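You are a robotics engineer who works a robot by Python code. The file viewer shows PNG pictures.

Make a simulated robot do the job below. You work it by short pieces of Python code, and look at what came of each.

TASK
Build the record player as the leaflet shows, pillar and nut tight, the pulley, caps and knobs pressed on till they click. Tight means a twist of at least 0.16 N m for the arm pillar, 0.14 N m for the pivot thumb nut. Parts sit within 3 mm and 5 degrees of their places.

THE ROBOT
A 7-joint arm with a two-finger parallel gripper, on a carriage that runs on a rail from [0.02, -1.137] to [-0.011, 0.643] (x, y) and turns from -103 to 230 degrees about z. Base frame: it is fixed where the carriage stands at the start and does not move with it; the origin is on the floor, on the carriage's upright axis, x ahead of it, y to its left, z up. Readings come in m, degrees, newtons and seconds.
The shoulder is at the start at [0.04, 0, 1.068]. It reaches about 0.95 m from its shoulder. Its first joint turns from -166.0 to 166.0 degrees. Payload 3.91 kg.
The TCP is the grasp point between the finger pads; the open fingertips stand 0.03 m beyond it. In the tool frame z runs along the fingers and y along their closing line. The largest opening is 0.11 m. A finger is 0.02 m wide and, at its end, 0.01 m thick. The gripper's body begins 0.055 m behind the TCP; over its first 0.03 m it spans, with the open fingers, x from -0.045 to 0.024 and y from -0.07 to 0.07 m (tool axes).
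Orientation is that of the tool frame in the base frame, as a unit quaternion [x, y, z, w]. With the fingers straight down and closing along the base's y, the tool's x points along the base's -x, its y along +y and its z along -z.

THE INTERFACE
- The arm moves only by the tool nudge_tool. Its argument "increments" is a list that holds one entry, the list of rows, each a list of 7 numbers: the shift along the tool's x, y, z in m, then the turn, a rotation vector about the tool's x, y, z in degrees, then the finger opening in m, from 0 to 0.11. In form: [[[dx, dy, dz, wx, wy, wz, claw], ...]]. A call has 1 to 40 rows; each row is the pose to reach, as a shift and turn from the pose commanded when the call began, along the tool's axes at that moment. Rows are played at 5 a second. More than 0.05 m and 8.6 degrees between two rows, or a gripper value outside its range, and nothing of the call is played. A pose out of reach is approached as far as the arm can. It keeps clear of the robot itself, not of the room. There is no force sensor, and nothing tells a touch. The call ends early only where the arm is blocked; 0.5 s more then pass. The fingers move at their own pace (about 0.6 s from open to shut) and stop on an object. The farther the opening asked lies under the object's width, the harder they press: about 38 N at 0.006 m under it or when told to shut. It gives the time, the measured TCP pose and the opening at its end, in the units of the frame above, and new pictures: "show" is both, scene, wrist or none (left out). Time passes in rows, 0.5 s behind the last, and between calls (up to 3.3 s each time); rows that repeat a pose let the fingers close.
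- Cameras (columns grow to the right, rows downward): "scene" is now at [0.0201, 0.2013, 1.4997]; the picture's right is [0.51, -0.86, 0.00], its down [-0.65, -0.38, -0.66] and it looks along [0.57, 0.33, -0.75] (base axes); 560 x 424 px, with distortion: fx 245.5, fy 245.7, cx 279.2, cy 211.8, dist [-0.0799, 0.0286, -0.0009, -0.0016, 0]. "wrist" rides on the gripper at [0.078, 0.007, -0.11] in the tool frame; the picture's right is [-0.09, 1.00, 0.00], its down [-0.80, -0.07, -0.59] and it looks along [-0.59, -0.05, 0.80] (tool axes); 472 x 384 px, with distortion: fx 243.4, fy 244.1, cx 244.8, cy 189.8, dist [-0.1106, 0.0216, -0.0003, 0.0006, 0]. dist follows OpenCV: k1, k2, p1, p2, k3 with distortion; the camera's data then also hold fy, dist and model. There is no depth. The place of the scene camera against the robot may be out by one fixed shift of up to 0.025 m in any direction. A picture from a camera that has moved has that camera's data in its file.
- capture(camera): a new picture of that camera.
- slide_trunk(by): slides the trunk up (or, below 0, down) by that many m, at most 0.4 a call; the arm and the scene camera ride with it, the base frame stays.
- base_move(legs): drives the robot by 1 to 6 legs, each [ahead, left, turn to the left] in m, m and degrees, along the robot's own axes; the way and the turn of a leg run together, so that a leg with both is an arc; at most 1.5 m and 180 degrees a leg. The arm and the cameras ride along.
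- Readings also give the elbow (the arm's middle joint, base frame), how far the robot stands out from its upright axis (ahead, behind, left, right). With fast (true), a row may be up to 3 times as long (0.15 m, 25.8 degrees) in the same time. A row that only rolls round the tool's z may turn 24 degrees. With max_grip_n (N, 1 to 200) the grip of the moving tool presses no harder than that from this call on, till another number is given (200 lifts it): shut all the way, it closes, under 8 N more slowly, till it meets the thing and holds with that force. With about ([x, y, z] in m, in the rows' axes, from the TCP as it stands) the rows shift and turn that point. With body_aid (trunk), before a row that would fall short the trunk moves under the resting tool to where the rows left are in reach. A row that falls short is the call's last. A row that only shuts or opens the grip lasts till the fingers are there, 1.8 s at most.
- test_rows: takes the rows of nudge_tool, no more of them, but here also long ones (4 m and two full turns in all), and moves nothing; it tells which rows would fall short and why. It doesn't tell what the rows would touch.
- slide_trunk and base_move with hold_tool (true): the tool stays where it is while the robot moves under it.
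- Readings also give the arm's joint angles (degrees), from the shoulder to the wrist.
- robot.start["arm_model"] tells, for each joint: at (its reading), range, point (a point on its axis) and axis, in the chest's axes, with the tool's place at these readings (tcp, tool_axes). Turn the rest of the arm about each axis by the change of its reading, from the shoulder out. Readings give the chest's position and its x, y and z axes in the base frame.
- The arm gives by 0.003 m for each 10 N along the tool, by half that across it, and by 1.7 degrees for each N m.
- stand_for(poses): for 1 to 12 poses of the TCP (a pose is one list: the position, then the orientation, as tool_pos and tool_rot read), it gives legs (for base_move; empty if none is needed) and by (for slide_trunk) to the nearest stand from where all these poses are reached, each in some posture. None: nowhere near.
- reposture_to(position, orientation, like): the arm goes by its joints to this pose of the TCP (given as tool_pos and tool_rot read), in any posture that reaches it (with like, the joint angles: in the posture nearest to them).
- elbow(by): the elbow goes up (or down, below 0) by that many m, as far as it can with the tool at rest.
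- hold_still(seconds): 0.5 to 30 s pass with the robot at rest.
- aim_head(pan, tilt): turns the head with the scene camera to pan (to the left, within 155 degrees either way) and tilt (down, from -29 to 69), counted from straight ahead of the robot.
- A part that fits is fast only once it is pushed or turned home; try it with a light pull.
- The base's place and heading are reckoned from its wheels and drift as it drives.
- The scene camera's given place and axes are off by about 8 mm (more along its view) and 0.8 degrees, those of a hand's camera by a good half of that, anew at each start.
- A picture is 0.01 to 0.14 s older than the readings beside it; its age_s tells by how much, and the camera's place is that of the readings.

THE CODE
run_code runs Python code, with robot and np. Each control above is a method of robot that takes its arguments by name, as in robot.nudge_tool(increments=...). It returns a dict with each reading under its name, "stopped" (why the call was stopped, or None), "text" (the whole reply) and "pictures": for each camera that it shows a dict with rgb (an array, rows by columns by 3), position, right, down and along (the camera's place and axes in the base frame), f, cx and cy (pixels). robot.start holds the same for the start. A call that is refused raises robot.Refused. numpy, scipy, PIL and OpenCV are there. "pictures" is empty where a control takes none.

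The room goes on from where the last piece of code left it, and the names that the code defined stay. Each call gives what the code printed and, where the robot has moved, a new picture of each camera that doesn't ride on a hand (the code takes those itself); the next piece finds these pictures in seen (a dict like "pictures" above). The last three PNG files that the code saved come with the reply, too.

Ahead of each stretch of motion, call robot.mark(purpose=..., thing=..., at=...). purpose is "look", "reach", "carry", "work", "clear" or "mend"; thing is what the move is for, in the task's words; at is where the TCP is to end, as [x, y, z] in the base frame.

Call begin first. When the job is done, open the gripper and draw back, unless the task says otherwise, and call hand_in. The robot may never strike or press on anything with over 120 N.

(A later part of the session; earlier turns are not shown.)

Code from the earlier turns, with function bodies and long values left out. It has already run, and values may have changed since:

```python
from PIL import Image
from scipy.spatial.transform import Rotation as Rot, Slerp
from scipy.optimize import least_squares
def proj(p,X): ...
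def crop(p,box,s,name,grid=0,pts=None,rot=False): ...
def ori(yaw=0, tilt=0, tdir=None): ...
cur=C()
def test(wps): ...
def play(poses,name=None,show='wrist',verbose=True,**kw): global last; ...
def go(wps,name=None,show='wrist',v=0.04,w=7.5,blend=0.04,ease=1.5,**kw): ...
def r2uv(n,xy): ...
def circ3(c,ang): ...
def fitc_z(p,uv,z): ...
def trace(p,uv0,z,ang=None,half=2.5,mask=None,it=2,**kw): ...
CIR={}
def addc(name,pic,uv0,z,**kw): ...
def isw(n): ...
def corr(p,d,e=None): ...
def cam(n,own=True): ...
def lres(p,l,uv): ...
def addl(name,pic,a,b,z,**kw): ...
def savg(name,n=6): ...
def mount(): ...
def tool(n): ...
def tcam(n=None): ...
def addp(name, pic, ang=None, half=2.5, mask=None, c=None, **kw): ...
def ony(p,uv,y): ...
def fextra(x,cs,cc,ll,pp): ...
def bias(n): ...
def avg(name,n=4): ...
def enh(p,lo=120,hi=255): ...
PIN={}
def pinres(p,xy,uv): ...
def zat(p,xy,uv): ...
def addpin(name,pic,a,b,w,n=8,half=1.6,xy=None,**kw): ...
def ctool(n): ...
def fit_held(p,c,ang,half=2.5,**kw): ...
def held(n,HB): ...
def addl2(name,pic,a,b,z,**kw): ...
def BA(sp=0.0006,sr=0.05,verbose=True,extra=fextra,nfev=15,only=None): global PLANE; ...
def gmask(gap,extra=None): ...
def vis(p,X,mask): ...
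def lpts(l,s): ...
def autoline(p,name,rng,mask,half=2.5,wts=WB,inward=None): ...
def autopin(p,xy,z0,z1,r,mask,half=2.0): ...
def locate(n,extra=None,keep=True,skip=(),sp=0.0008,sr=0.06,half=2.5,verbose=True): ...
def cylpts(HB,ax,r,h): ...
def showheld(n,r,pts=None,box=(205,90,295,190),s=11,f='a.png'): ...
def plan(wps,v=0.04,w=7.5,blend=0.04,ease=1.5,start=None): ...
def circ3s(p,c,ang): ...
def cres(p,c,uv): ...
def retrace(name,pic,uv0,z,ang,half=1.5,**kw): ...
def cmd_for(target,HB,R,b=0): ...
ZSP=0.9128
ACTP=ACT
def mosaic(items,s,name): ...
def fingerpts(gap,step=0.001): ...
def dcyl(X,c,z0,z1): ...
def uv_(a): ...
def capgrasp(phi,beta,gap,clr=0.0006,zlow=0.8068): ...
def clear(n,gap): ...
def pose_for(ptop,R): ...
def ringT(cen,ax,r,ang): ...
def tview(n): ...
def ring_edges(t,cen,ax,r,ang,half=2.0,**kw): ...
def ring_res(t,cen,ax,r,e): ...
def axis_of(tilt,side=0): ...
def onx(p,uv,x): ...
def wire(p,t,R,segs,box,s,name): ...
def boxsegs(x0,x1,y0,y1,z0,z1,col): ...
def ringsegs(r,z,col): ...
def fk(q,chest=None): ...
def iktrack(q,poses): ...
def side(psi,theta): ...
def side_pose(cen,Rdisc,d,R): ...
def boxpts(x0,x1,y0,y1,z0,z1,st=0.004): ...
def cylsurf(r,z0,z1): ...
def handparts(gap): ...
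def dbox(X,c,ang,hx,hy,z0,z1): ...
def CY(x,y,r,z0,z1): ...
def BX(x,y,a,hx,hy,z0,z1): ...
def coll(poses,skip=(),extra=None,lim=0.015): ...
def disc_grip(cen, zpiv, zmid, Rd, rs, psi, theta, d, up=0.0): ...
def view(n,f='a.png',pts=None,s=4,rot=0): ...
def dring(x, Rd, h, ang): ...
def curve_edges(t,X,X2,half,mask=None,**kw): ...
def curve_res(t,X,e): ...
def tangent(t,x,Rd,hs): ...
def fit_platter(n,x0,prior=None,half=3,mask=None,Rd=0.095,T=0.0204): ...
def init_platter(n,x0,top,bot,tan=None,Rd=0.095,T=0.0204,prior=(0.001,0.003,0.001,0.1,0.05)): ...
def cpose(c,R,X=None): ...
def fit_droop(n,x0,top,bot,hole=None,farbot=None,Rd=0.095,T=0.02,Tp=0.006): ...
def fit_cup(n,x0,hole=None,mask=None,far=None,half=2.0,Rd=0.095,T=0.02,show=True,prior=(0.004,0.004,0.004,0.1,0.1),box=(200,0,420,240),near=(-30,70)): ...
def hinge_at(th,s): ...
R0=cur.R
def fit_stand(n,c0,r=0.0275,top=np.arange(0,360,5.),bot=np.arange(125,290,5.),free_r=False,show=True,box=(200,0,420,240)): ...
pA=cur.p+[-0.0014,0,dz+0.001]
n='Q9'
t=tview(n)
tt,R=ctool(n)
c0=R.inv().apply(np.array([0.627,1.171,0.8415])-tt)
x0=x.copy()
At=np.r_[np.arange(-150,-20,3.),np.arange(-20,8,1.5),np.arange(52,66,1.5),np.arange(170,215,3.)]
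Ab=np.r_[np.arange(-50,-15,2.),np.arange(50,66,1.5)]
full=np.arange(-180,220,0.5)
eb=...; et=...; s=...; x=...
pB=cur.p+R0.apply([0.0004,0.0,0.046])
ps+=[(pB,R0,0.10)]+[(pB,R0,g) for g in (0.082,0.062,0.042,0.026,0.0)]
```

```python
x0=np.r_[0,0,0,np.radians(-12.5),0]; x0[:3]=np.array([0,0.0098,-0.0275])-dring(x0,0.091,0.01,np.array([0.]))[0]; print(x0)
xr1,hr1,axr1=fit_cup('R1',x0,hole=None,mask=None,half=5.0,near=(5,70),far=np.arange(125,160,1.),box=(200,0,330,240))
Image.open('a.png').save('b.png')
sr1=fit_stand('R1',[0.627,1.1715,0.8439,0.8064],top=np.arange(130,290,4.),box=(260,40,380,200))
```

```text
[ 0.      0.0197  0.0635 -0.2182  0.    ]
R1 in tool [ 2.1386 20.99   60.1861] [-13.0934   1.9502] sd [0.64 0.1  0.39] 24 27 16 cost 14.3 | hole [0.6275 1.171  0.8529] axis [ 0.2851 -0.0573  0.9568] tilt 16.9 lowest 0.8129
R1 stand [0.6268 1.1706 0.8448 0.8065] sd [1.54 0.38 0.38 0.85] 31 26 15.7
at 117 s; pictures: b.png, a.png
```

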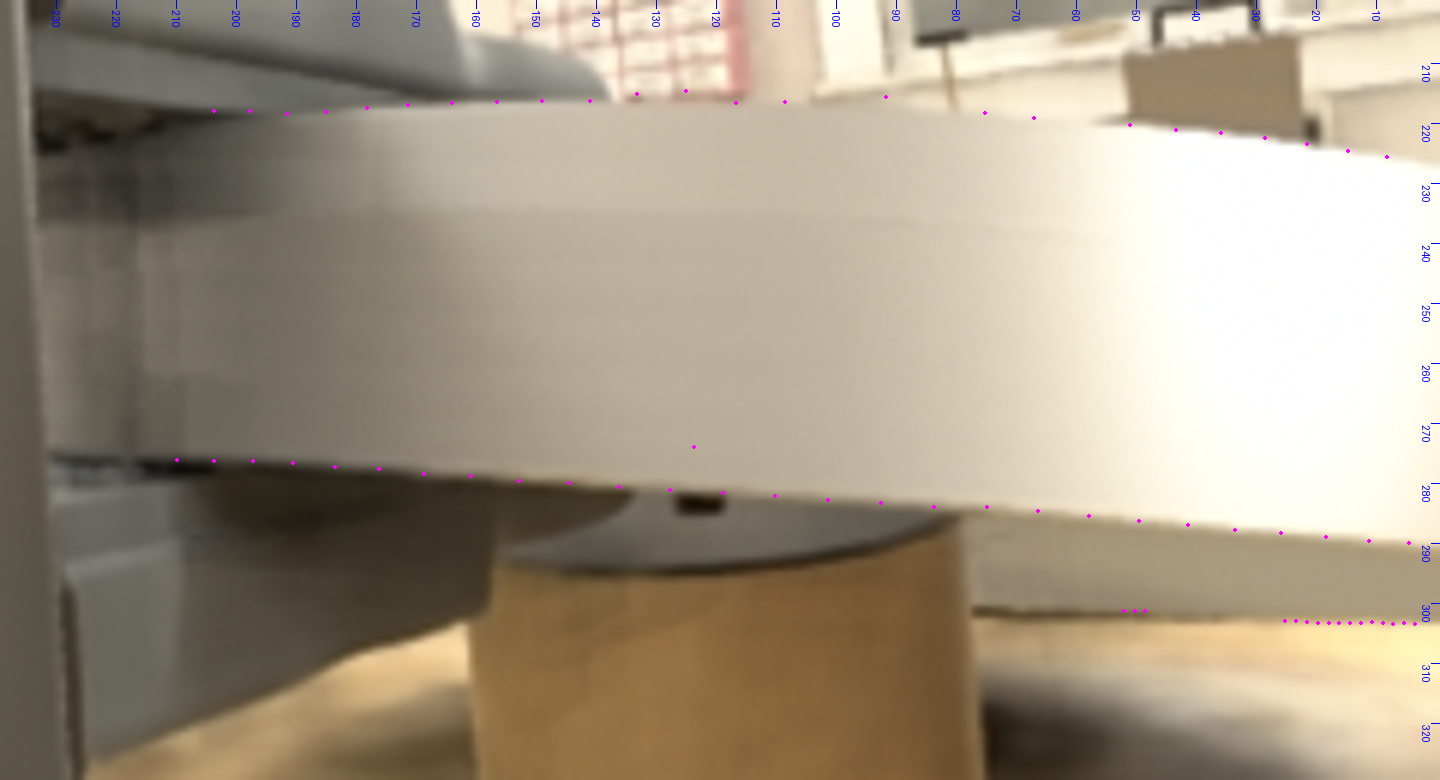

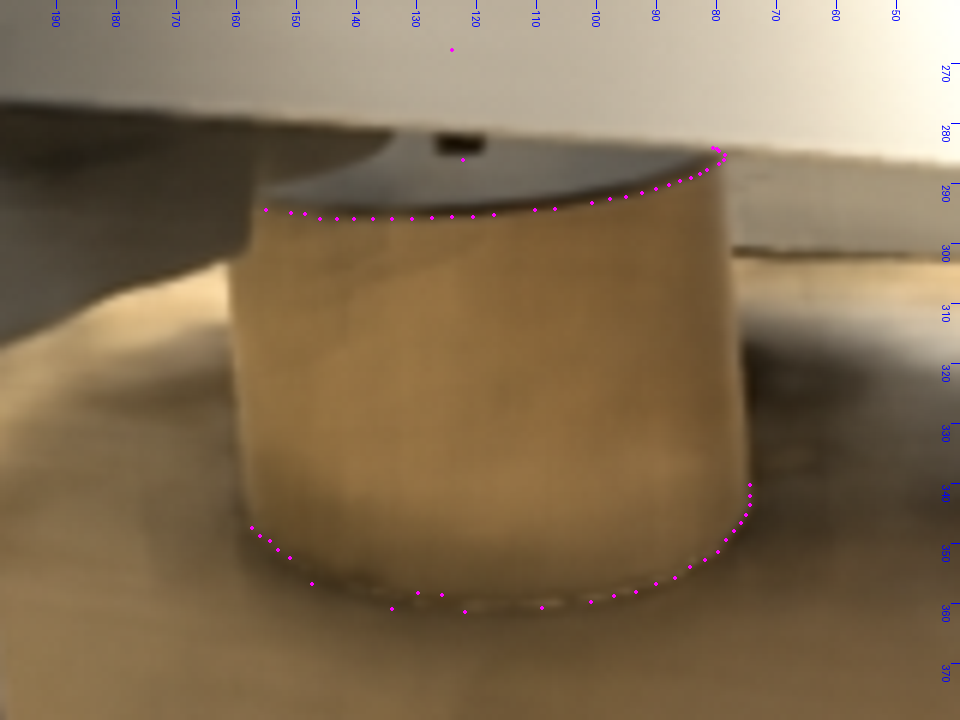

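```python
TP=0.006
p0=cur.p.copy()
robot.mark(purpose='carry',thing='platter',at=list(p0+[0,0,0.05]))
go([(p0+[0.0005,0,0.012],R0,0.0,0.005),(p0+[0,-0.002,0.05],R0,0.0,0.014)],'R2',blend=0.004)
avg('R2')
xr2,hr2,axr2=fit_cup('R2',xr1,hole=None,mask=None,half=5.0,near=(5,70),far=np.arange(125,160,1.),box=(200,0,400,240))
```

```text
R2 t 118.8 pos [0.5687 1.1768 0.9257] err mm [ 0.7  1.2 -1. ] rot err [-0.   -0.04  0.01] gap 0.0202 J [-84.7, 83.5, -55.0, 62.7, -52.9, 40.2, 38.7] chest z 1.0679
R2 in tool [ 1.9285 21.2916 59.9796] [-13.2873   1.7243] sd [0.65 0.09 0.44] 24 26 27 cost 14.7 | hole [0.6269 1.1707 0.903 ] axis [ 0.2924 -0.0551  0.9547] tilt 17.3 lowest 0.8614
at 119 s; pictures: scene, a.png
```

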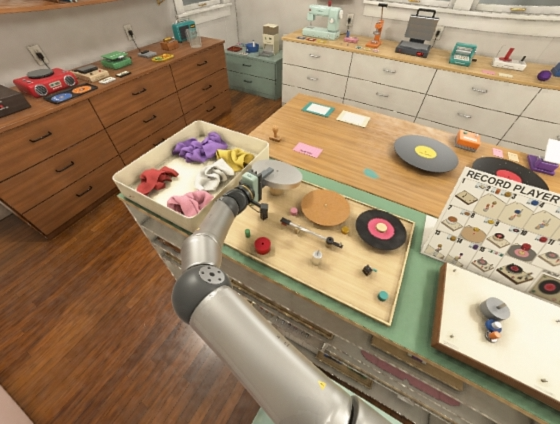

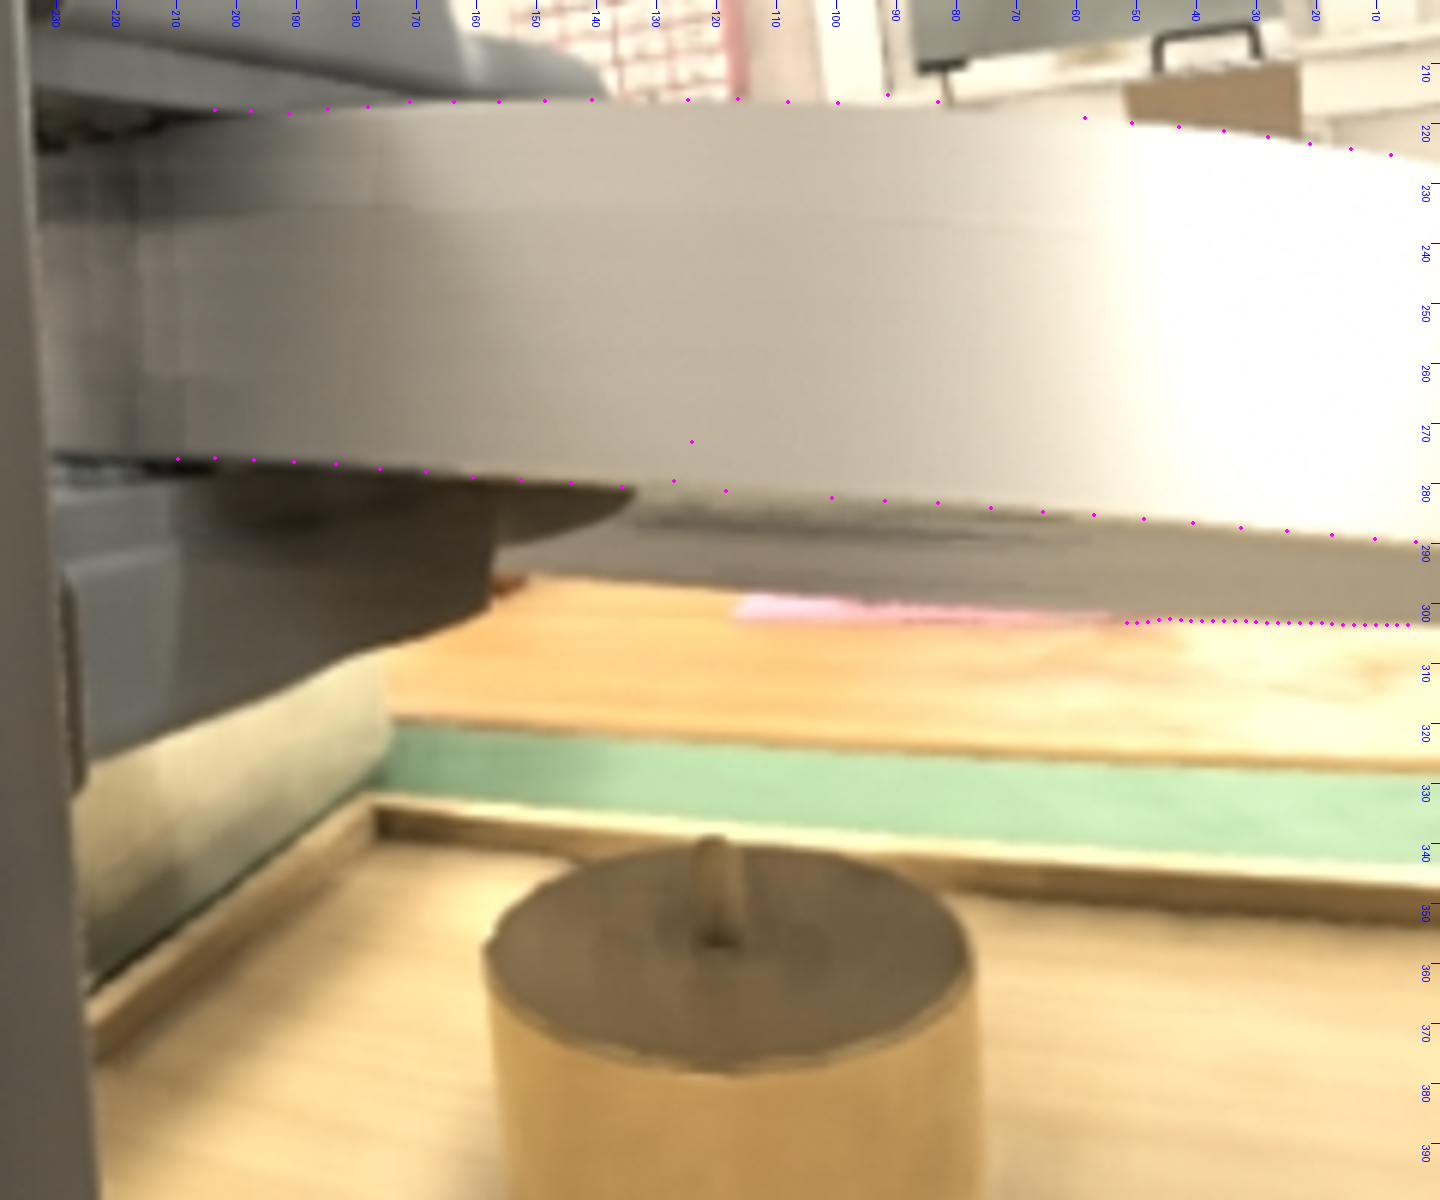

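```python
print(ACTP)
HB=dring(xr2,0,-0.004,np.array([0.]))[0]-[0,0,0.0003]; print(HB*1e3)
SP=np.array(PIN['spin']['xy']); print(SP)
Rp=side(-65,-4)*Rot.from_rotvec([0,0,-np.radians(1.7)])
print('platter axis',Rp.apply(Rot.from_rotvec([xr2[3],0,xr2[4]]).apply([0,-1,0])))
pS=cmd_for(np.r_[SP,ZSP+0.014],HB,Rp); print(pS)
wps=[((0.555,1.13,0.975),side(-9,2),0.0),((0.50,0.80,0.985),side(-38,0),0.0),(pS+[0,0,0.042],Rp,0.0,0.035),(pS,Rp,0.0,0.015)]
ps=plan(wps,v=0.04,w=6,blend=0.05,ease=2.5); print(len(ps))
ang=np.arange(0,360,5.); PLH=np.vstack([dring(xr2,0.095,0.01,ang),dring(xr2,0.095,-0.01,ang),dring(xr2,0.06,-0.004,ang)])
print(coll(ps,skip=('platter',),extra=PLH,lim=0.03))
test(wps)
```

```text
{'lines': {'plfront': ((0.2, 0.52), (1, 0, 0)), 'plright': ((0.345, 0.59), (0, 1, 0)), 'plleft': ((0.36, 0.6), (0, -1, 0)), 'plback': ((0.21, 0.52), (-1, 0, 0))}, 'pins': {'spin': (0.864, 0.906), 'vol': (0.853, 0.858), 'spd': (0.853, 0.858)}, 'circ': {'pulon': array([-90, -80, -70, -60, -50, -40, -30, -20, -10,   0,  10,  20,  30,  40,  50,  60,  70,  80,  90]), 'capon': array([-100,  -90,  -80,  -70,  -60,  -50,  -40,  -30,  -20,  -10,    0,   10,   20,   30,   40,   50,   60,   70,   80,   90,  100])}}
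[ 2.0478 17.4004 60.5988]
[0.4831 0.4231]
platter axis [-0.1352  0.99   -0.0398]
[0.4209 0.4173 0.9176]
44
{'held-hub': -17.6, 'held-plinth': -17.4, 'held-idler': -12.2, 'wrist-red': -3.4, 'held-motor': -2.4, 'held-pulley': -2.3, 'held-spindle': -0.6, 'body-rest': 2.3, 'lump-rest': 5.9, 'wrist-green': 11.6, 'lump-plinth': 12.2, 'flange-plinth': 15.7, 'flange-rest': 17.2, 'held-basket': 17.6, 'wrist-tube': 20.4, 'wrist-fork': 20.5, 'wrist-pstud': 24.0, 'wrist-floor': 24.2, 'wrist-pillar': 24.7, 'fing-idler': 25.6, 'fing-hub': 25.8, 'lump-vol': 26.3, 'body-vol': 26.5, 'fing-pulley': 27.4, 'wrist-table': 28.6, 'fing-spindle': 28.8, 'wrist-head': 28.9, 'body-plinth': 29.1, 'flange-green': 29.7, 'wrist-basket': 29.7}
would fall short: row 3, 4 (row 3: the arm would meet the robot's body; short by 0.33 m and 27.0 degrees; another posture of the arm reaches the last pose; with body_aid the robot looks for a place from which the rows are in reach)
at 119 s; pictures: scene
```

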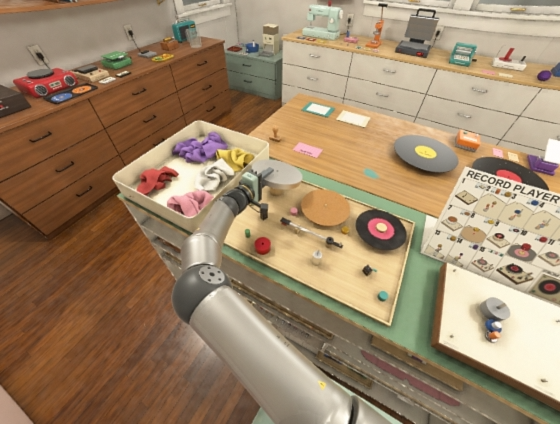

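```python
def side2(psi,theta,roll=0):
    B=Rot.from_matrix(np.array([[0,-1,0],[0,0,-1],[1,0,0]],float).T)
    return Rot.from_euler('z',psi,degrees=True)*Rot.from_euler('y',theta,degrees=True)*B*Rot.from_euler('z',roll,degrees=True)
print(np.degrees((side2(-5,4).inv()*side(-5,4)).as_rotvec()),np.degrees((side2(-38,20).inv()*side(-38,20)).as_rotvec()))
side=side2
Rp=side(-65,-4,-1.7)
print('platter axis',Rp.apply(Rot.from_rotvec([xr2[3],0,xr2[4]]).apply([0,-1,0])), uv_(-65))
pS=cmd_for(np.r_[SP,ZSP+0.014],HB,Rp); print(pS)
wps=[((0.555,1.13,0.975),side(-9,2),0.0),((0.50,0.80,0.985),side(-38,0),0.0),(pS+[0,0,0.042],Rp,0.0,0.035),(pS,Rp,0.0,0.015)]
ps=plan(wps,v=0.04,w=6,blend=0.05,ease=2.5); print(len(ps))
print(coll(ps,skip=('platter',),extra=PLH,lim=0.03))
test(wps)
print(iktrack(last['joint angles'],ps)[::4].round(0))
```

```text
[ 68.5061 -62.7743 -67.3172] [ 68.5061 -62.7743 -67.3172]
platter axis [ 0.0673 -0.1466  0.9869] [ 0.4226 -0.9063  0.    ]
[0.4593 0.4801 0.9399]
25
{'held-basket': 23.1, 'body-rest': 23.1, 'body-plinth': 29.0}
every row is in reach
[[-86.  83. -55.  65. -53.  40.  39.]
 [-95.  76. -61.  89. -55.  38.  46.]
 [-98.  75. -65. 109. -55.  35.  53.]
 [-95.  78. -68. 124. -55.  29.  60.]
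 [-87.  86. -72. 132. -58.  20.  67.]
 [-73.  99. -76. 134. -61.   8.  75.]
 [-72. 102. -71. 132. -58.  11.  78.]]
at 119 s; pictures: scene
```

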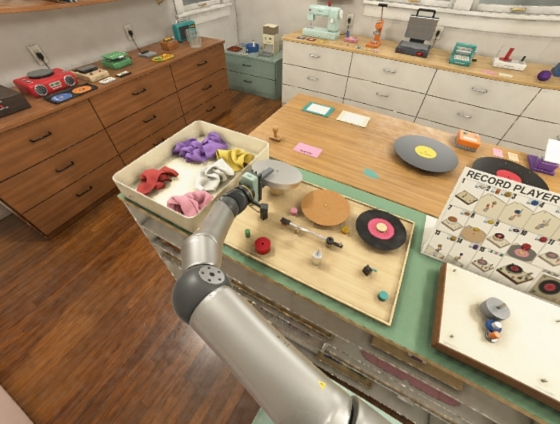

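```python
R0=Rot.from_matrix(np.diag([-1.,1,-1]))
print(np.degrees((ori(85,86,-5).inv()*side2(-5,4)).magnitude()))
import types
used=set()
for k,v in list(globals().items()):
    if isinstance(v,types.FunctionType):
        def names(co):
            o=set(co.co_names)
            for c_ in co.co_consts:
                if isinstance(c_,types.CodeType): o|=names(c_)
            return o
        import dis
        def gl(co):
            o={i.argval for i in dis.get_instructions(co) if i.opname=='LOAD_GLOBAL'}
            for c_ in co.co_consts:
                if isinstance(c_,types.CodeType): o|=gl(c_)
            return o
        for g_ in gl(v.__code__):
            if g_ in globals() and not callable(globals()[g_]) and not isinstance(globals()[g_],types.ModuleType): used.add((g_,k))
from collections import defaultdict
dd=defaultdict(list)
for g_,k in used: dd[g_].append(k)
print({g_:v[:3] for g_,v in dd.items()})
for psi in (-58,-65,-75):
    Rp=side(psi,-4,-1.7); pS=cmd_for(np.r_[SP,ZSP+0.014],HB,Rp)
    wps=[((0.555,1.13,0.975),side(-9,2),0.0),((0.50,0.80,0.985),side(-38,0),0.0),(pS+[0,0,0.042],Rp,0.0,0.035),(pS,Rp,0.0,0.015)]
    Q_=iktrack(last['joint angles'],plan(wps,v=0.04,w=6,blend=0.05,ease=2.5))
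    print(psi,Q_[-1].round(0),'min J6',Q_[:,5].min().round(1),'elbow',fk(Q_[-1])[2][3].round(3),'max dq',np.abs(np.diff(Q_,axis=0)).max(0).round(1))
```

```text
1.8816415250049148e-14
{'A_at': ['fk'], 'XP': ['cpose'], 'cc': ['capgrasp'], 'full': ['f'], 'A_p': ['fk'], 'CIR': ['BA', 'addc', 'retrace'], 'AM': ['fk'], 'PIN': ['addpin', 'locate', 'BA'], 'u': ['hinge_at'], 'PICS': ['tcam', 'view', 'play'], 'MT': ['tool', 'tcam'], 'MR': ['tool', 'tcam'], 'ZT': ['fextra', 'capgrasp', 'side_pose'], 'last': ['fk'], 'eb': ['f'], 'cur': ['_plan', 'plan', 'test'], 'robot': ['savg', 'avg', 'snap'], 'LIN': ['autoline', 'locate', 'BA'], 'CAL': ['cam', 'locate', 'BA'], 'o': ['r2uv'], 'DP': ['cam', 'locate', 'BA'], 'cp_': ['capgrasp'], 'XYZ': ['BA'], 'PTS': ['BA'], 'e2': ['r2uv'], 't': ['f'], 'TC0': ['fextra'], 'et': ['f'], 'PLANE': ['BA'], 'TP': ['fit_cup'], 'ZS': ['hinge_at'], 'FO': ['fextra'], 'A_a': ['fk'], 'BODY': ['handparts'], 'LINKS': ['BA'], 'x0': ['f'], 'HB': ['showheld'], 'e1': ['r2uv'], 'OBS': ['coll'], 'RL': ['match'], 'ACT': ['locate'], 'R0': ['ori'], 'PINP': ['hinge_at'], 'CAPT': ['pose_for'], 'LOG': ['play'], 'cm': ['capgrasp']}
-58 [-79. 120. -75. 136. -55.  -8.  85.] min J6 -12.9 elbow [0.131 0.937 0.869] max dq [3.8 7.2 2.5 7.  3.  6.8 3.5]
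-65 [-72. 102. -71. 132. -58.  11.  78.] min J6 8.3 elbow [0.18  0.967 0.98 ] max dq [4.1 3.5 2.2 6.9 1.  3.2 2.2]
-75 [-64.  87. -65. 124. -50.  29.  63.] min J6 28.4 elbow [0.228 0.954 1.07 ] max dq [4.9 2.3 2.2 6.9 0.9 1.3 2.2]
at 119 s; pictures: none, as the robot has not moved
```

```python
Rp=side(-75,-4,-1.7); pS=cmd_for(np.r_[SP,ZSP+0.014],HB,Rp)
wps=[((0.555,1.13,0.975),side(-9,2),0.0),((0.505,0.80,0.985),side(-42,0),0.0),(pS+[0,0,0.044],Rp,0.0,0.035),(pS,Rp,0.0,0.012)]
ps=plan(wps,v=0.038,w=6,blend=0.05,ease=2.5); print(len(ps),coll(ps,skip=('platter',),extra=PLH,lim=0.03))
robot.mark(purpose='carry',thing='platter',at=list(pS))
play(ps,'R3'); avg('R3')
xr3,hr3,axr3=fit_cup('R3',xr2,hole=None,mask=None,half=3.0,near=(5,70),far=np.arange(125,200,1.),box=(200,0,472,240))
```

```text
26 {'held-basket': 22.8, 'body-rest': 23.0, 'wrist-lever': 26.1, 'held-spindle': 28.6, 'body-plinth': 29.2}
R3 t 124.3 pos [0.4698 0.4841 0.9397] err mm [ 0.2  0.7 -0.2] rot err [ 0.23 -0.08 -0.05] gap 0.0202 J [-64.5, 87.3, -65.4, 123.8, -48.7, 29.0, 61.4] chest z 1.0646
R3 in tool [ 1.7238 21.3194 59.2546] [-13.3815   1.9438] sd [0.57 0.08 0.37] 24 23 64 cost 19.8 | hole [0.4827 0.4248 0.9255] axis [ 0.0346 -0.1612  0.9863] tilt 9.5 lowest 0.896
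at 124 s; pictures: scene, a.png
```

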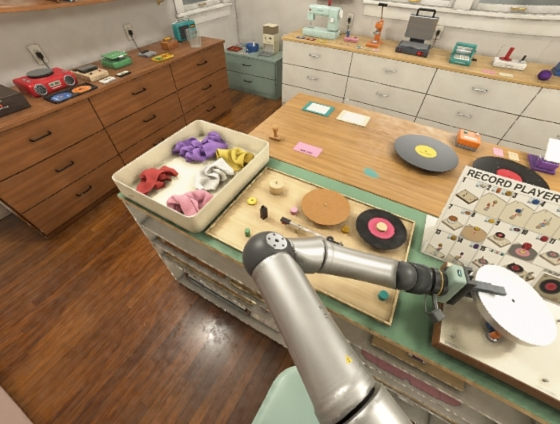

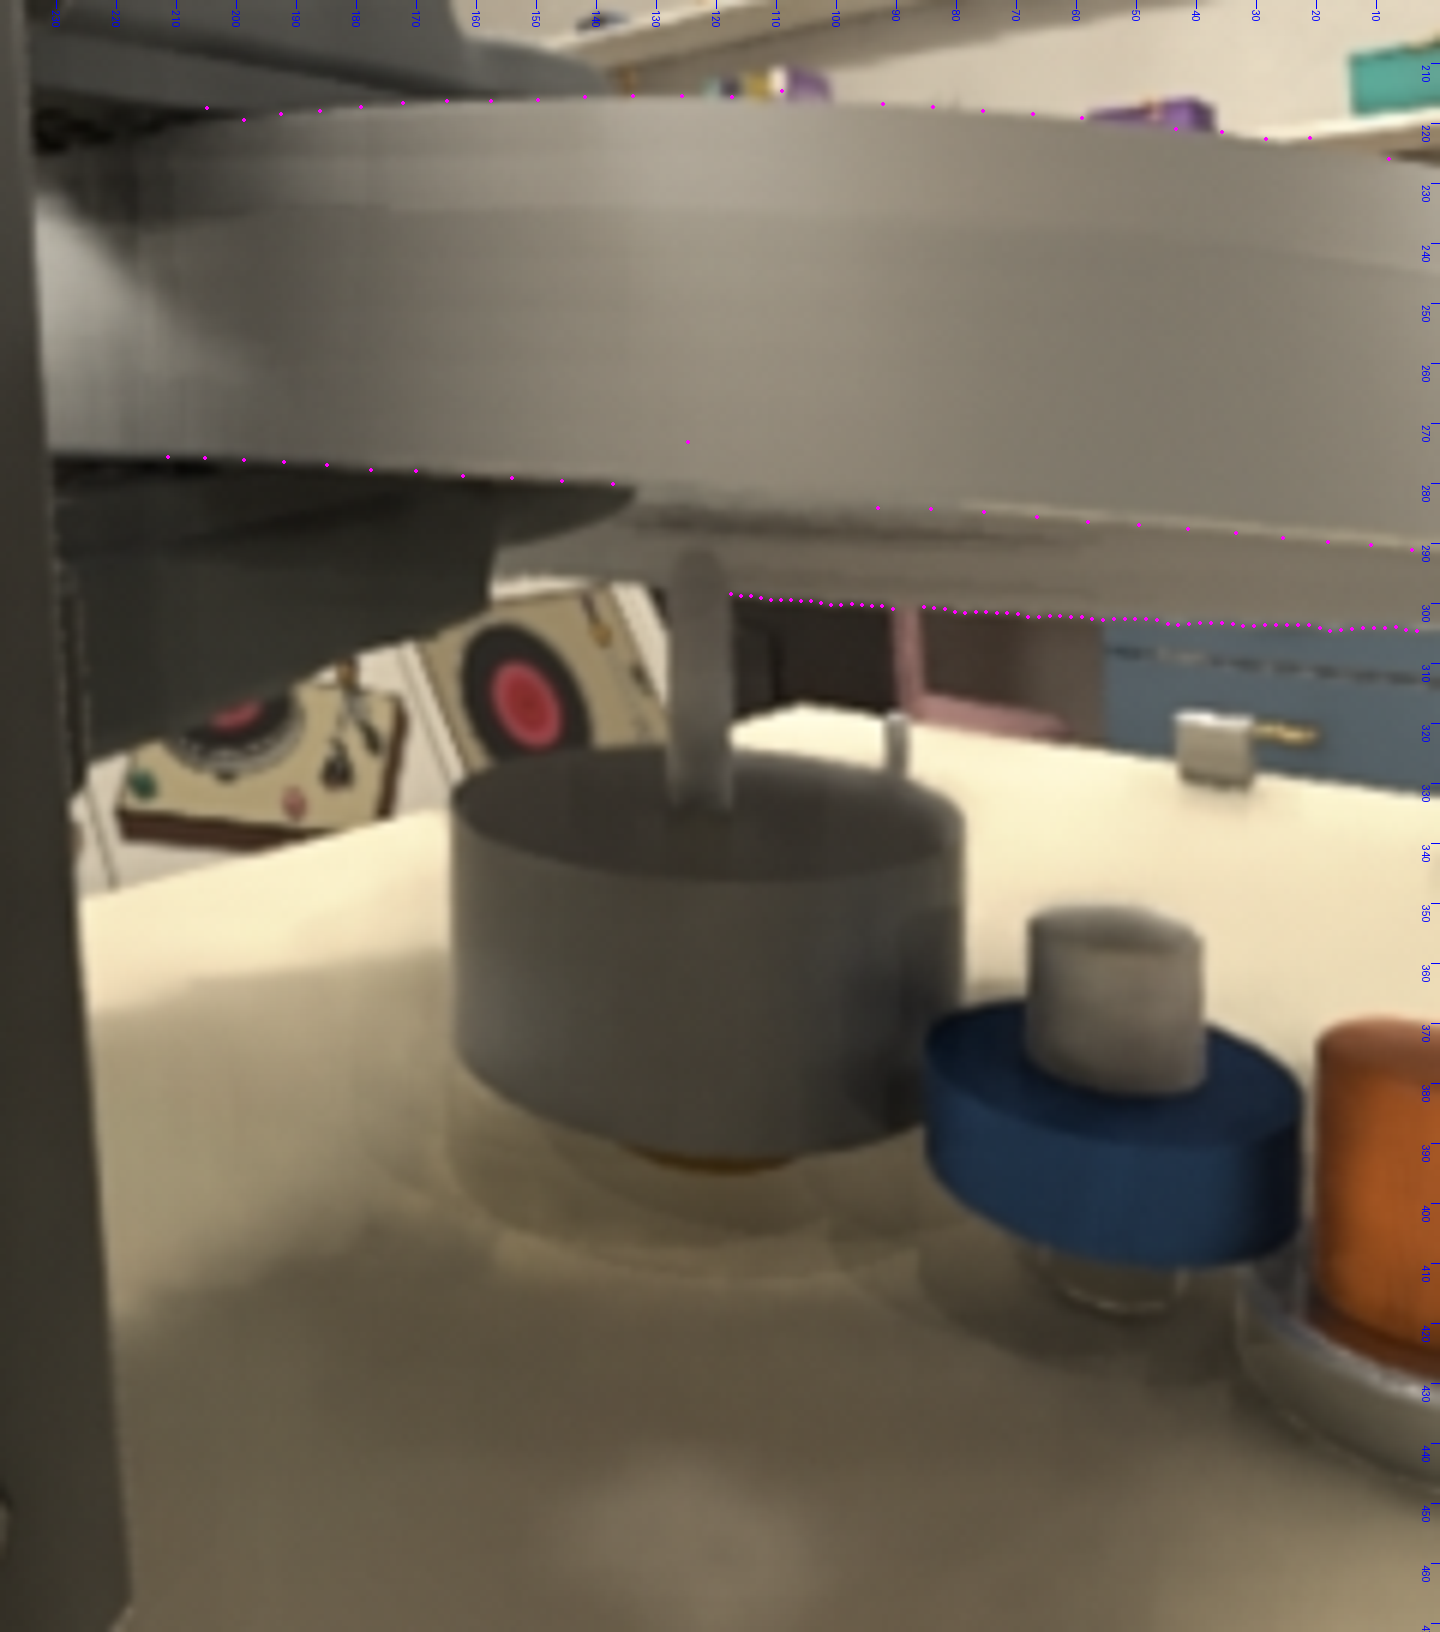

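```python
print({k:np.round(v['c'],4) for k,v in CIR.items()})
ACT=dict(lines={'plback':ACTP['lines']['plback'],'plright':((0.46,0.59),(0,1,0))},pins={'spin':(0.888,0.905)},circ={'capon':np.arange(-150,30,10),'pulon':np.arange(-100,40,10)})
O=locate('R3',None,keep=False)
p=cam('R3'); pts=np.vstack([e for _,_,e in O if np.ndim(e)==2 and e.shape[1]==2]+[proj(p,np.r_[SP,ZSP]),proj(p,np.r_[SP,0.8853]),proj(p,circ3([SP[0],SP[1],0.8853,0.0275],np.arange(0,360,15.)))])
crop(p,(260,0,440,240),6,'a.png',grid=10,pts=pts); Image.open('a.png').rotate(-90,expand=True).save('a.png')
HB3=dring(xr3,0,-0.004,np.array([0.]))[0]
print('hole',held('R3',HB),held('R3',HB3),'spindle',SP)
```

```text
{'mat': array([0.632 , 0.9641, 0.8301, 0.09  ]), 'rec': array([0.635 , 0.7567, 0.83  , 0.087 , 0.0003]), 'recpost': array([0.6355, 0.7568, 0.8376, 0.0182]), 'blue': array([0.7026, 0.8672, 0.8148, 0.016 ]), 'grey': array([0.441 , 0.8127, 0.8312, 0.028 ]), 'teal': array([0.4072, 0.6852, 0.823 , 0.0126]), 'platter': array([0.6285, 1.171 , 0.8511, 0.0952]), 'pul': array([0.6993, 1.0458, 0.8252, 0.007 ]), 'mothouse': array([0.413 , 0.4211, 0.8578, 0.0123]), 'motbase': array([0.414 , 0.4211, 0.8493, 0.0125]), 'bush0': array([0.4781, 0.6723, 0.8156, 0.0119]), 'bush': array([0.5351, 0.6814, 0.8142, 0.0122]), 'pulon': array([0.4141, 0.4211, 0.8768, 0.0073]), 'cap': array([0.6654, 1.0517, 0.8171, 0.0072]), 'pink': array([0.5625, 1.0578, 0.8223, 0.0128]), 'nut': array([0.5774, 0.864 , 0.82  , 0.0121]), 'capon': array([0.4382, 0.4218, 0.8815, 0.0078]), 'idlon': array([0.4386, 0.422 , 0.8693, 0.0158]), 'adapter': array([0.5282, 1.2194, 0.8134, 0.0179]), 'red': array([0.3774, 1.075 , 0.832 , 0.0256]), 'green': array([0.3936, 1.1455, 0.835 , 0.0087])}
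locate R3 [ 0.46 -0.04  0.6 ] [ 0.24  0.26 -0.01] sd [0.18 0.64 0.22] {'dp': (6, 36.2), 'plback': (19, 1.6), 'plright': (24, 1.3), 'capon': (16, 7.8), 'pulon': (9, 15.4)} track [ 0.05  1.21 -0.49]
hole [0.483  0.4244 0.9259] [0.4831 0.4249 0.9258] spindle [0.4831 0.4231]
at 124 s; pictures: a.png
```

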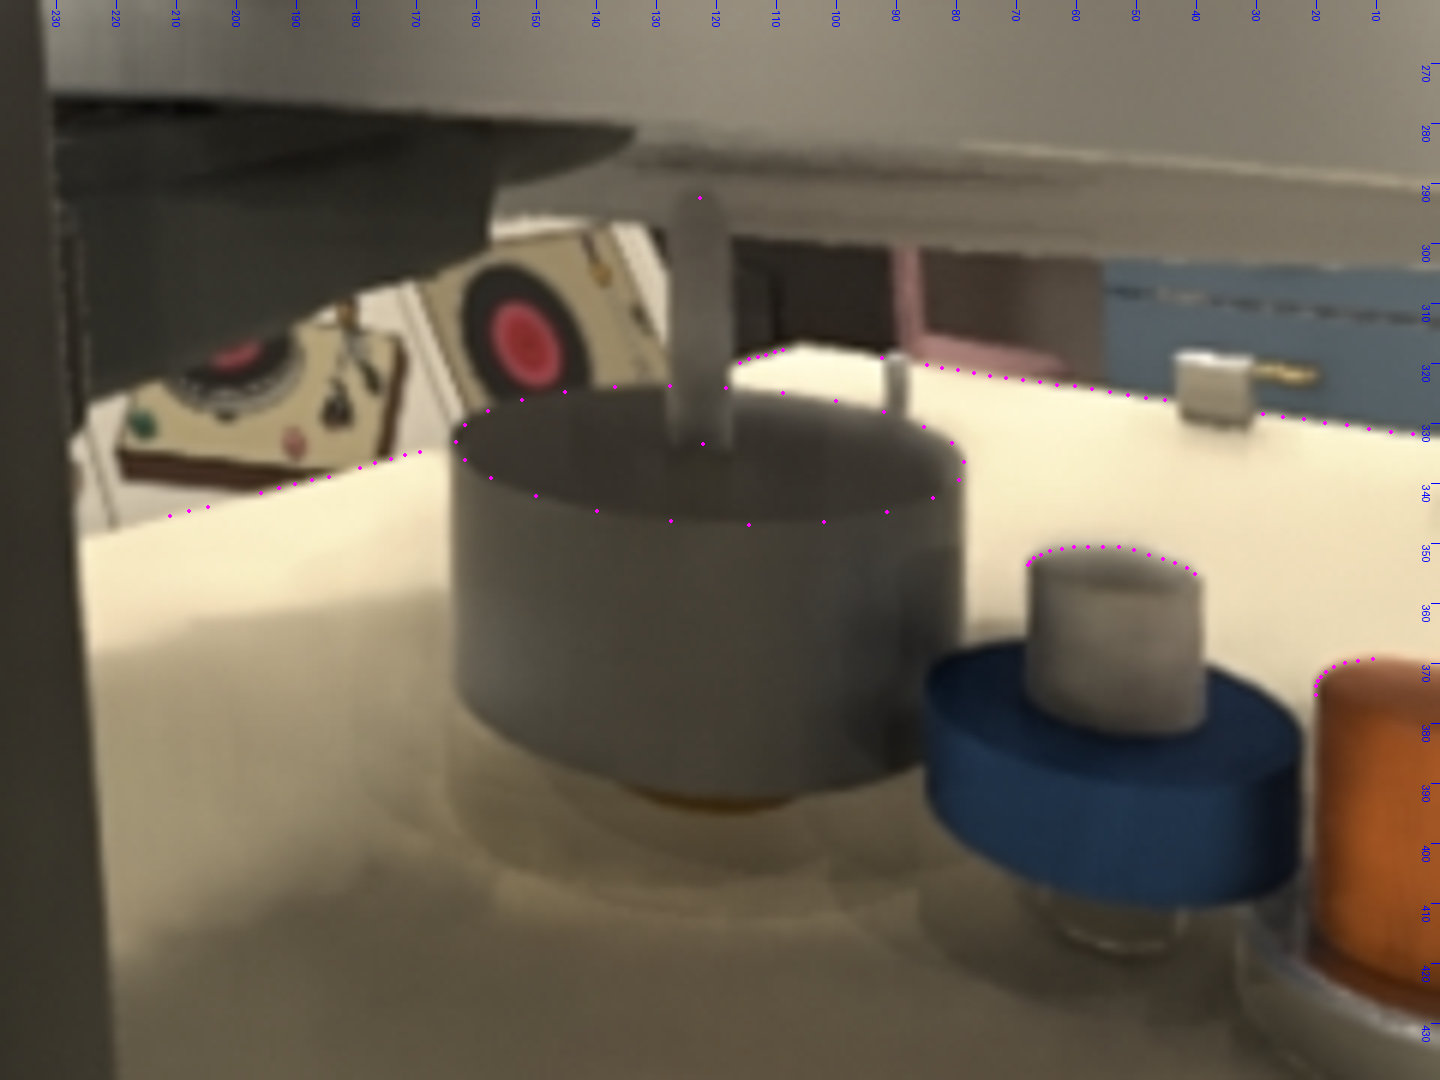

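```python
pa_=cur.p.copy()
robot.mark(purpose='carry',thing='platter',at=list(pa_+[0,-0.0014,-0.0235]))
go([(pa_+[0,-0.0014,-0.009],Rp,0.0,0.006),(pa_+[0,-0.0014,-0.0235],Rp,0.0,0.004)],'R4',blend=0.002); avg('R4')
xr4,hr4,axr4=fit_cup('R4',xr3,hole=None,mask=None,half=3.0,near=(5,70),far=np.arange(125,200,1.),box=(200,0,440,240))
O=locate('R4',None,keep=False); print(held('R4',HB))
q=savg('sR4'); crop(q,(440,250,560,370),8,'b.png',grid=10)
```

```text
R4 t 126.1 pos [0.4702 0.4856 0.9152] err mm [ 0.6  3.6 -1.2] rot err [-0.44 -0.01 -0.05] gap 0.0202 J [-64.0, 89.8, -62.9, 122.1, -47.2, 30.3, 62.6] chest z 1.0643
R4 in tool [ 1.8836 21.1637 59.5402] [-13.3302   2.0385] sd [0.75 0.09 0.41] 25 26 44 cost 25.3 | hole [0.4832 0.4263 0.9027] axis [ 0.0381 -0.1509  0.9878] tilt 9.0 lowest 0.874
locate R4 [-0.66 -0.76  0.32] [ 0.05  0.03 -0.  ] sd [0.3  0.57 0.17] {'dp': (6, 2.6), 'plright': (15, 1.3), 'spin': (3, 0.5), 'capon': (8, 11.6), 'pulon': (8, 9.0)} track [-0.47  3.72 -0.85]
[0.4825 0.4254 0.9028]
at 126 s; pictures: scene, a.png, b.png
```

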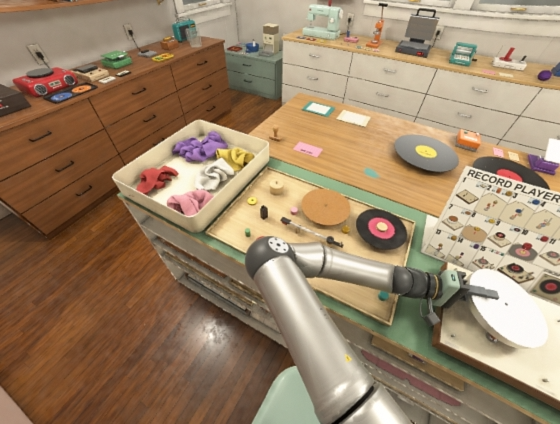

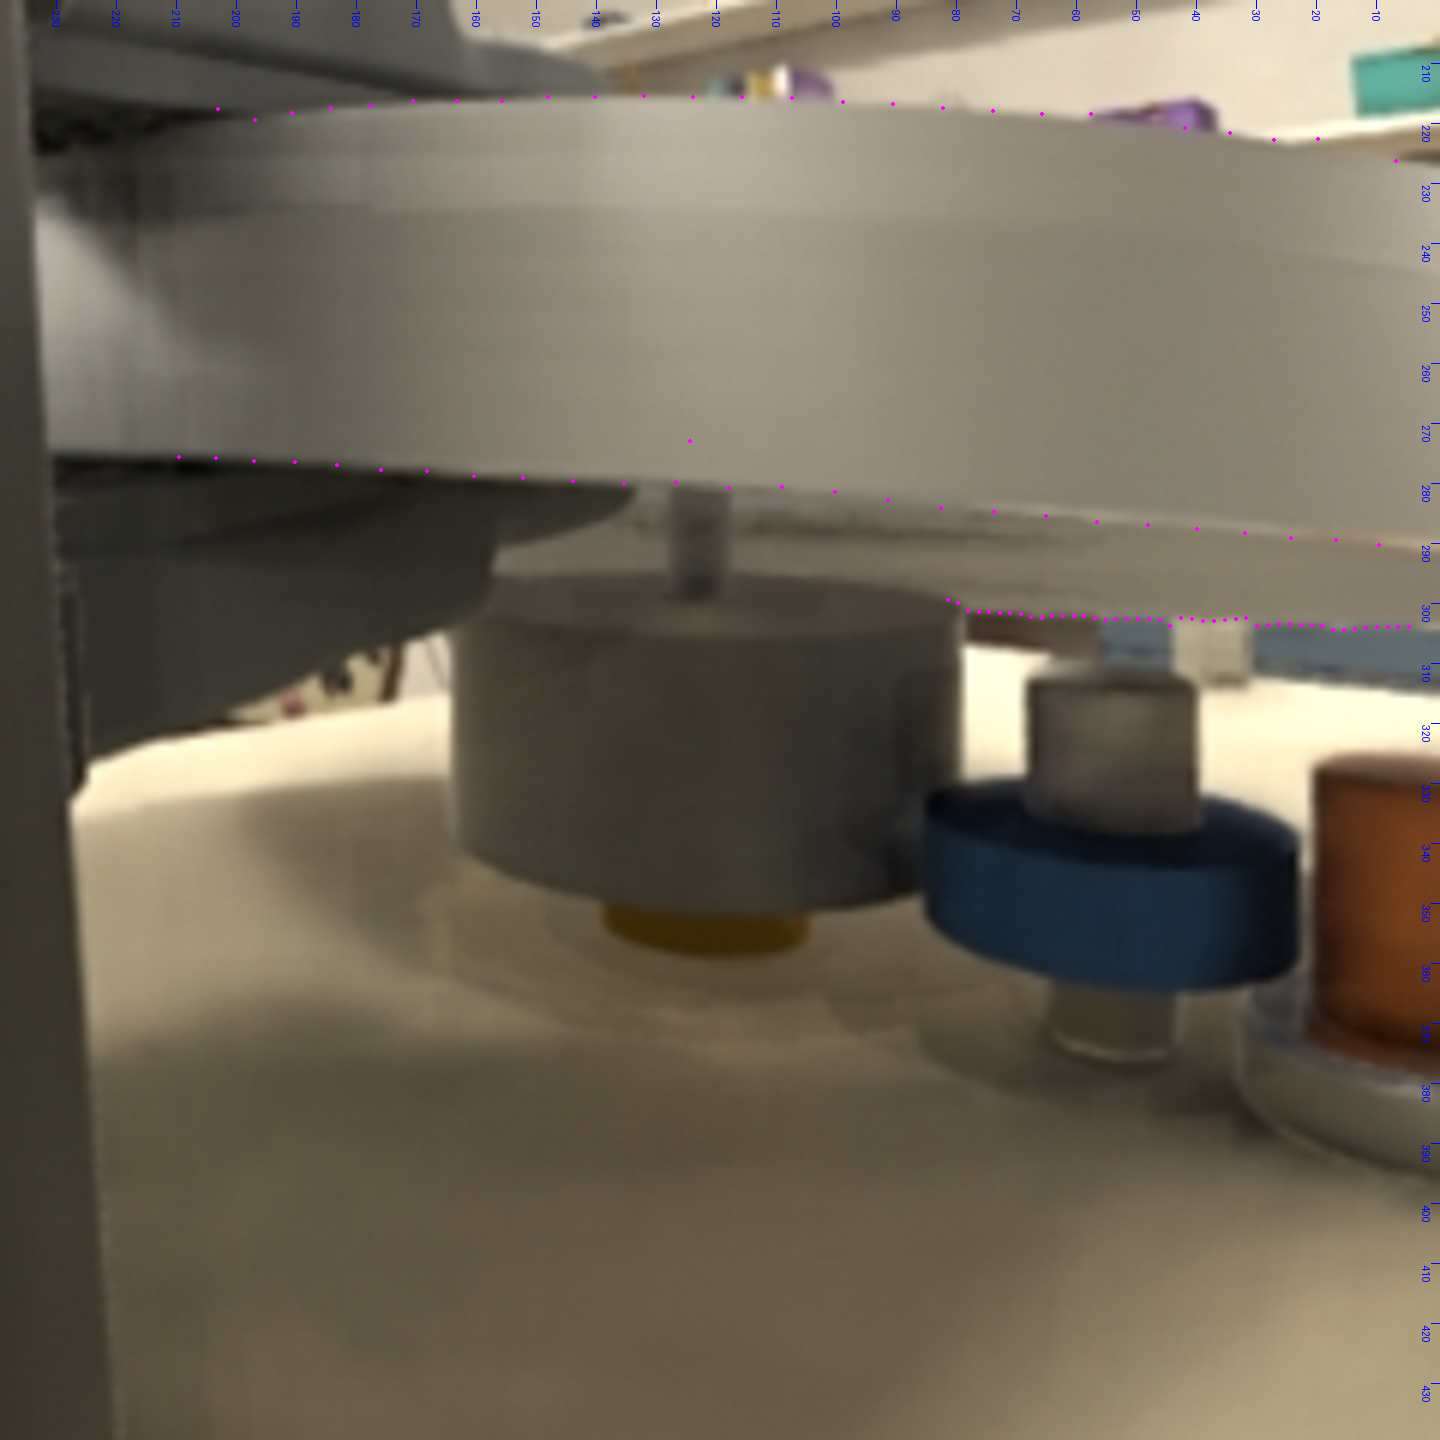

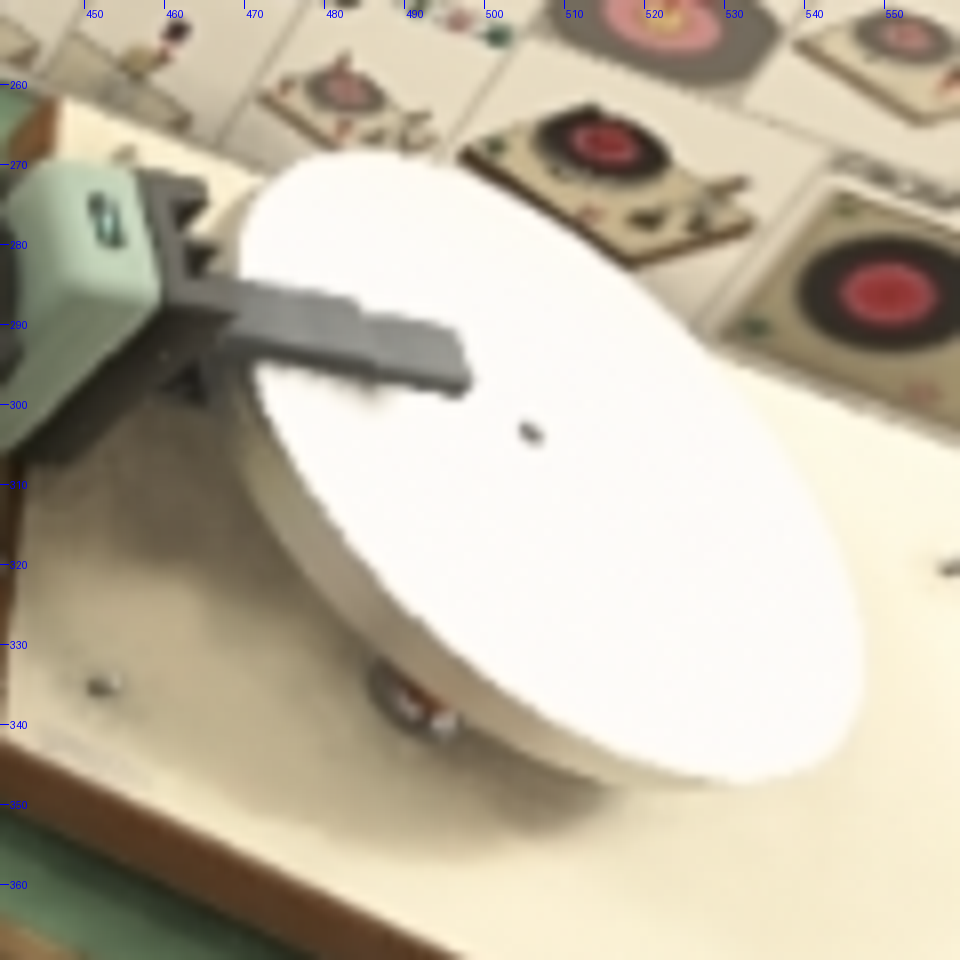

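```python
pa_=cur.p.copy(); pe=pa_+[-0.0003,0.002,-0.0005]; Re=side(-75,0)
robot.mark(purpose='carry',thing='platter',at=list(pe))
sl=Slerp([0,1],Rot.concatenate([cur.R,Re]))
ps=[(pe,cur.R,0.0)]+[(pe,sl(a),g) for a,g in [(0.1,0.03),(0.3,0.042),(0.5,0.054),(0.7,0.067),(0.9,0.08),(1,0.093),(1,0.093)]]
play(ps,'R5'); avg('R5'); view('R5','a.png',s=3,rot=-90); print(ctool('R5')[0])
```

```text
R5 t 127.7 pos [0.4693 0.4839 0.9157] err mm [ 0.  -0.1 -0.2] rot err [-0.09  0.07 -0.3 ] gap 0.0933 J [-63.6, 86.8, -63.3, 123.2, -47.1, 27.3, 62.4] chest z 1.0655
[0.4695 0.4837 0.9141]
at 128 s; pictures: scene, a.png
```

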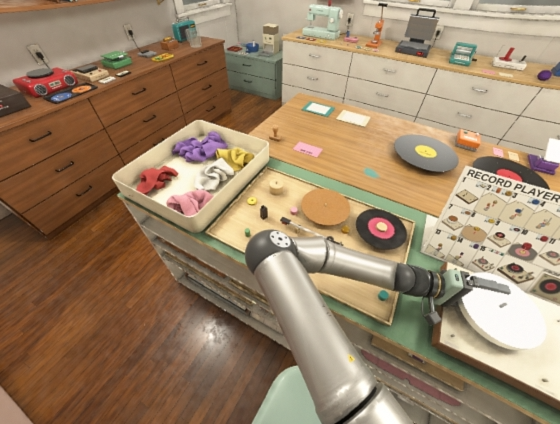

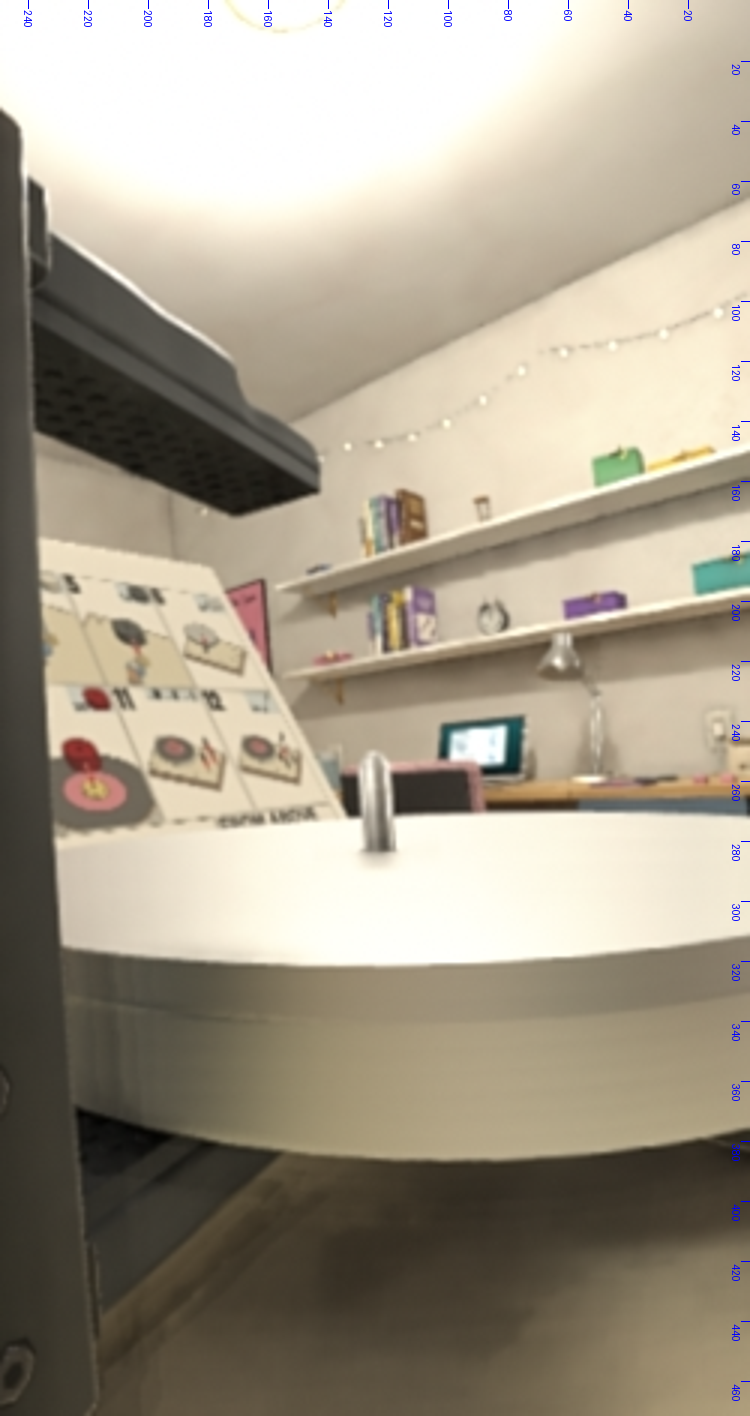

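```python
def fit_level(n,cw,Rd,T,At,Ab,box=(220,0,420,240),prior=(.003,.003,.003,.02,.02),hf0=4):
    t=tview(n); tt,R=ctool(n); ax=R.inv().apply([0,0,-1.]); 
    x=np.r_[R.inv().apply(np.array(cw)-tt),np.arctan2(ax[2],ax[1]),-np.arcsin(ax[0])]; x0=x.copy(); fl=np.arange(-180,220,0.5)
    for it in range(3):
        hf=hf0 if it==0 else 1.5
        et=curve_edges(t,dring(x,Rd,-T/2,At),dring(x,Rd,-T/2,At+.2),hf,None,minc=8); eb=curve_edges(t,dring(x,Rd,T/2,Ab),dring(x,Rd,T/2,Ab+.2),hf,None,minc=8) if len(Ab) else np.zeros((0,2))
        f=lambda x:np.r_[curve_res(t,dring(x,Rd,-T/2,fl),et)/0.4,(curve_res(t,dring(x,Rd,T/2,np.arange(-70,110,0.5)),eb)/0.4 if len(eb) else []),(x-x0)/prior]
        s=least_squares(f,x,x_scale=[1e-3]*3+[1e-2]*2,loss='cauchy'); x=s.x
    a=(R*Rot.from_rotvec([x[3],0,x[4]])).apply([0,-1,0])
    print(n,'tool',x[:3]*1e3,np.degrees(x[3:]),'cost',round(s.cost,1),len(et),len(eb),'world',tt+R.apply(x[:3]),'axis',a,'sd',np.round(np.sqrt(np.diag(np.linalg.inv(s.jac.T@s.jac)))[:3]*1e3,2))
    crop(t,box,6,'a.png',grid=10,pts=np.vstack([et,eb,proj(t,dring(x,0,-T/2,np.array([0.])))])); Image.open('a.png').rotate(-90,expand=True).save('a.png'); return x
xl=fit_level('R5',np.r_[SP,0.8813],0.095,0.02,np.r_[np.arange(5,68,2.),np.arange(140,260,4.)],np.arange(12,55,2.))
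print('skirt near',dring(xl,0.095,0.01,np.array([0.]))*1e3,'pad at',93.3/2)
p=cam('R5'); print('spindle tip/base z',zat(p,np.array([250.,124]),SP),zat(p,np.array([283.,123]),SP))
```

```text
R5 tool [ 1.6685 34.0303 61.7844] [0.0082 0.2918] cost 5.2 45 16 world [0.4836 0.4235 0.8801] axis [-0.0026 -0.      1.    ] sd [0.37 0.08 0.28]
skirt near [[  1.6175  44.0438 -33.2142]] pad at 46.65
spindle tip/base z -84.01160330424442 -80.5721345685493
at 128 s; pictures: a.png
```

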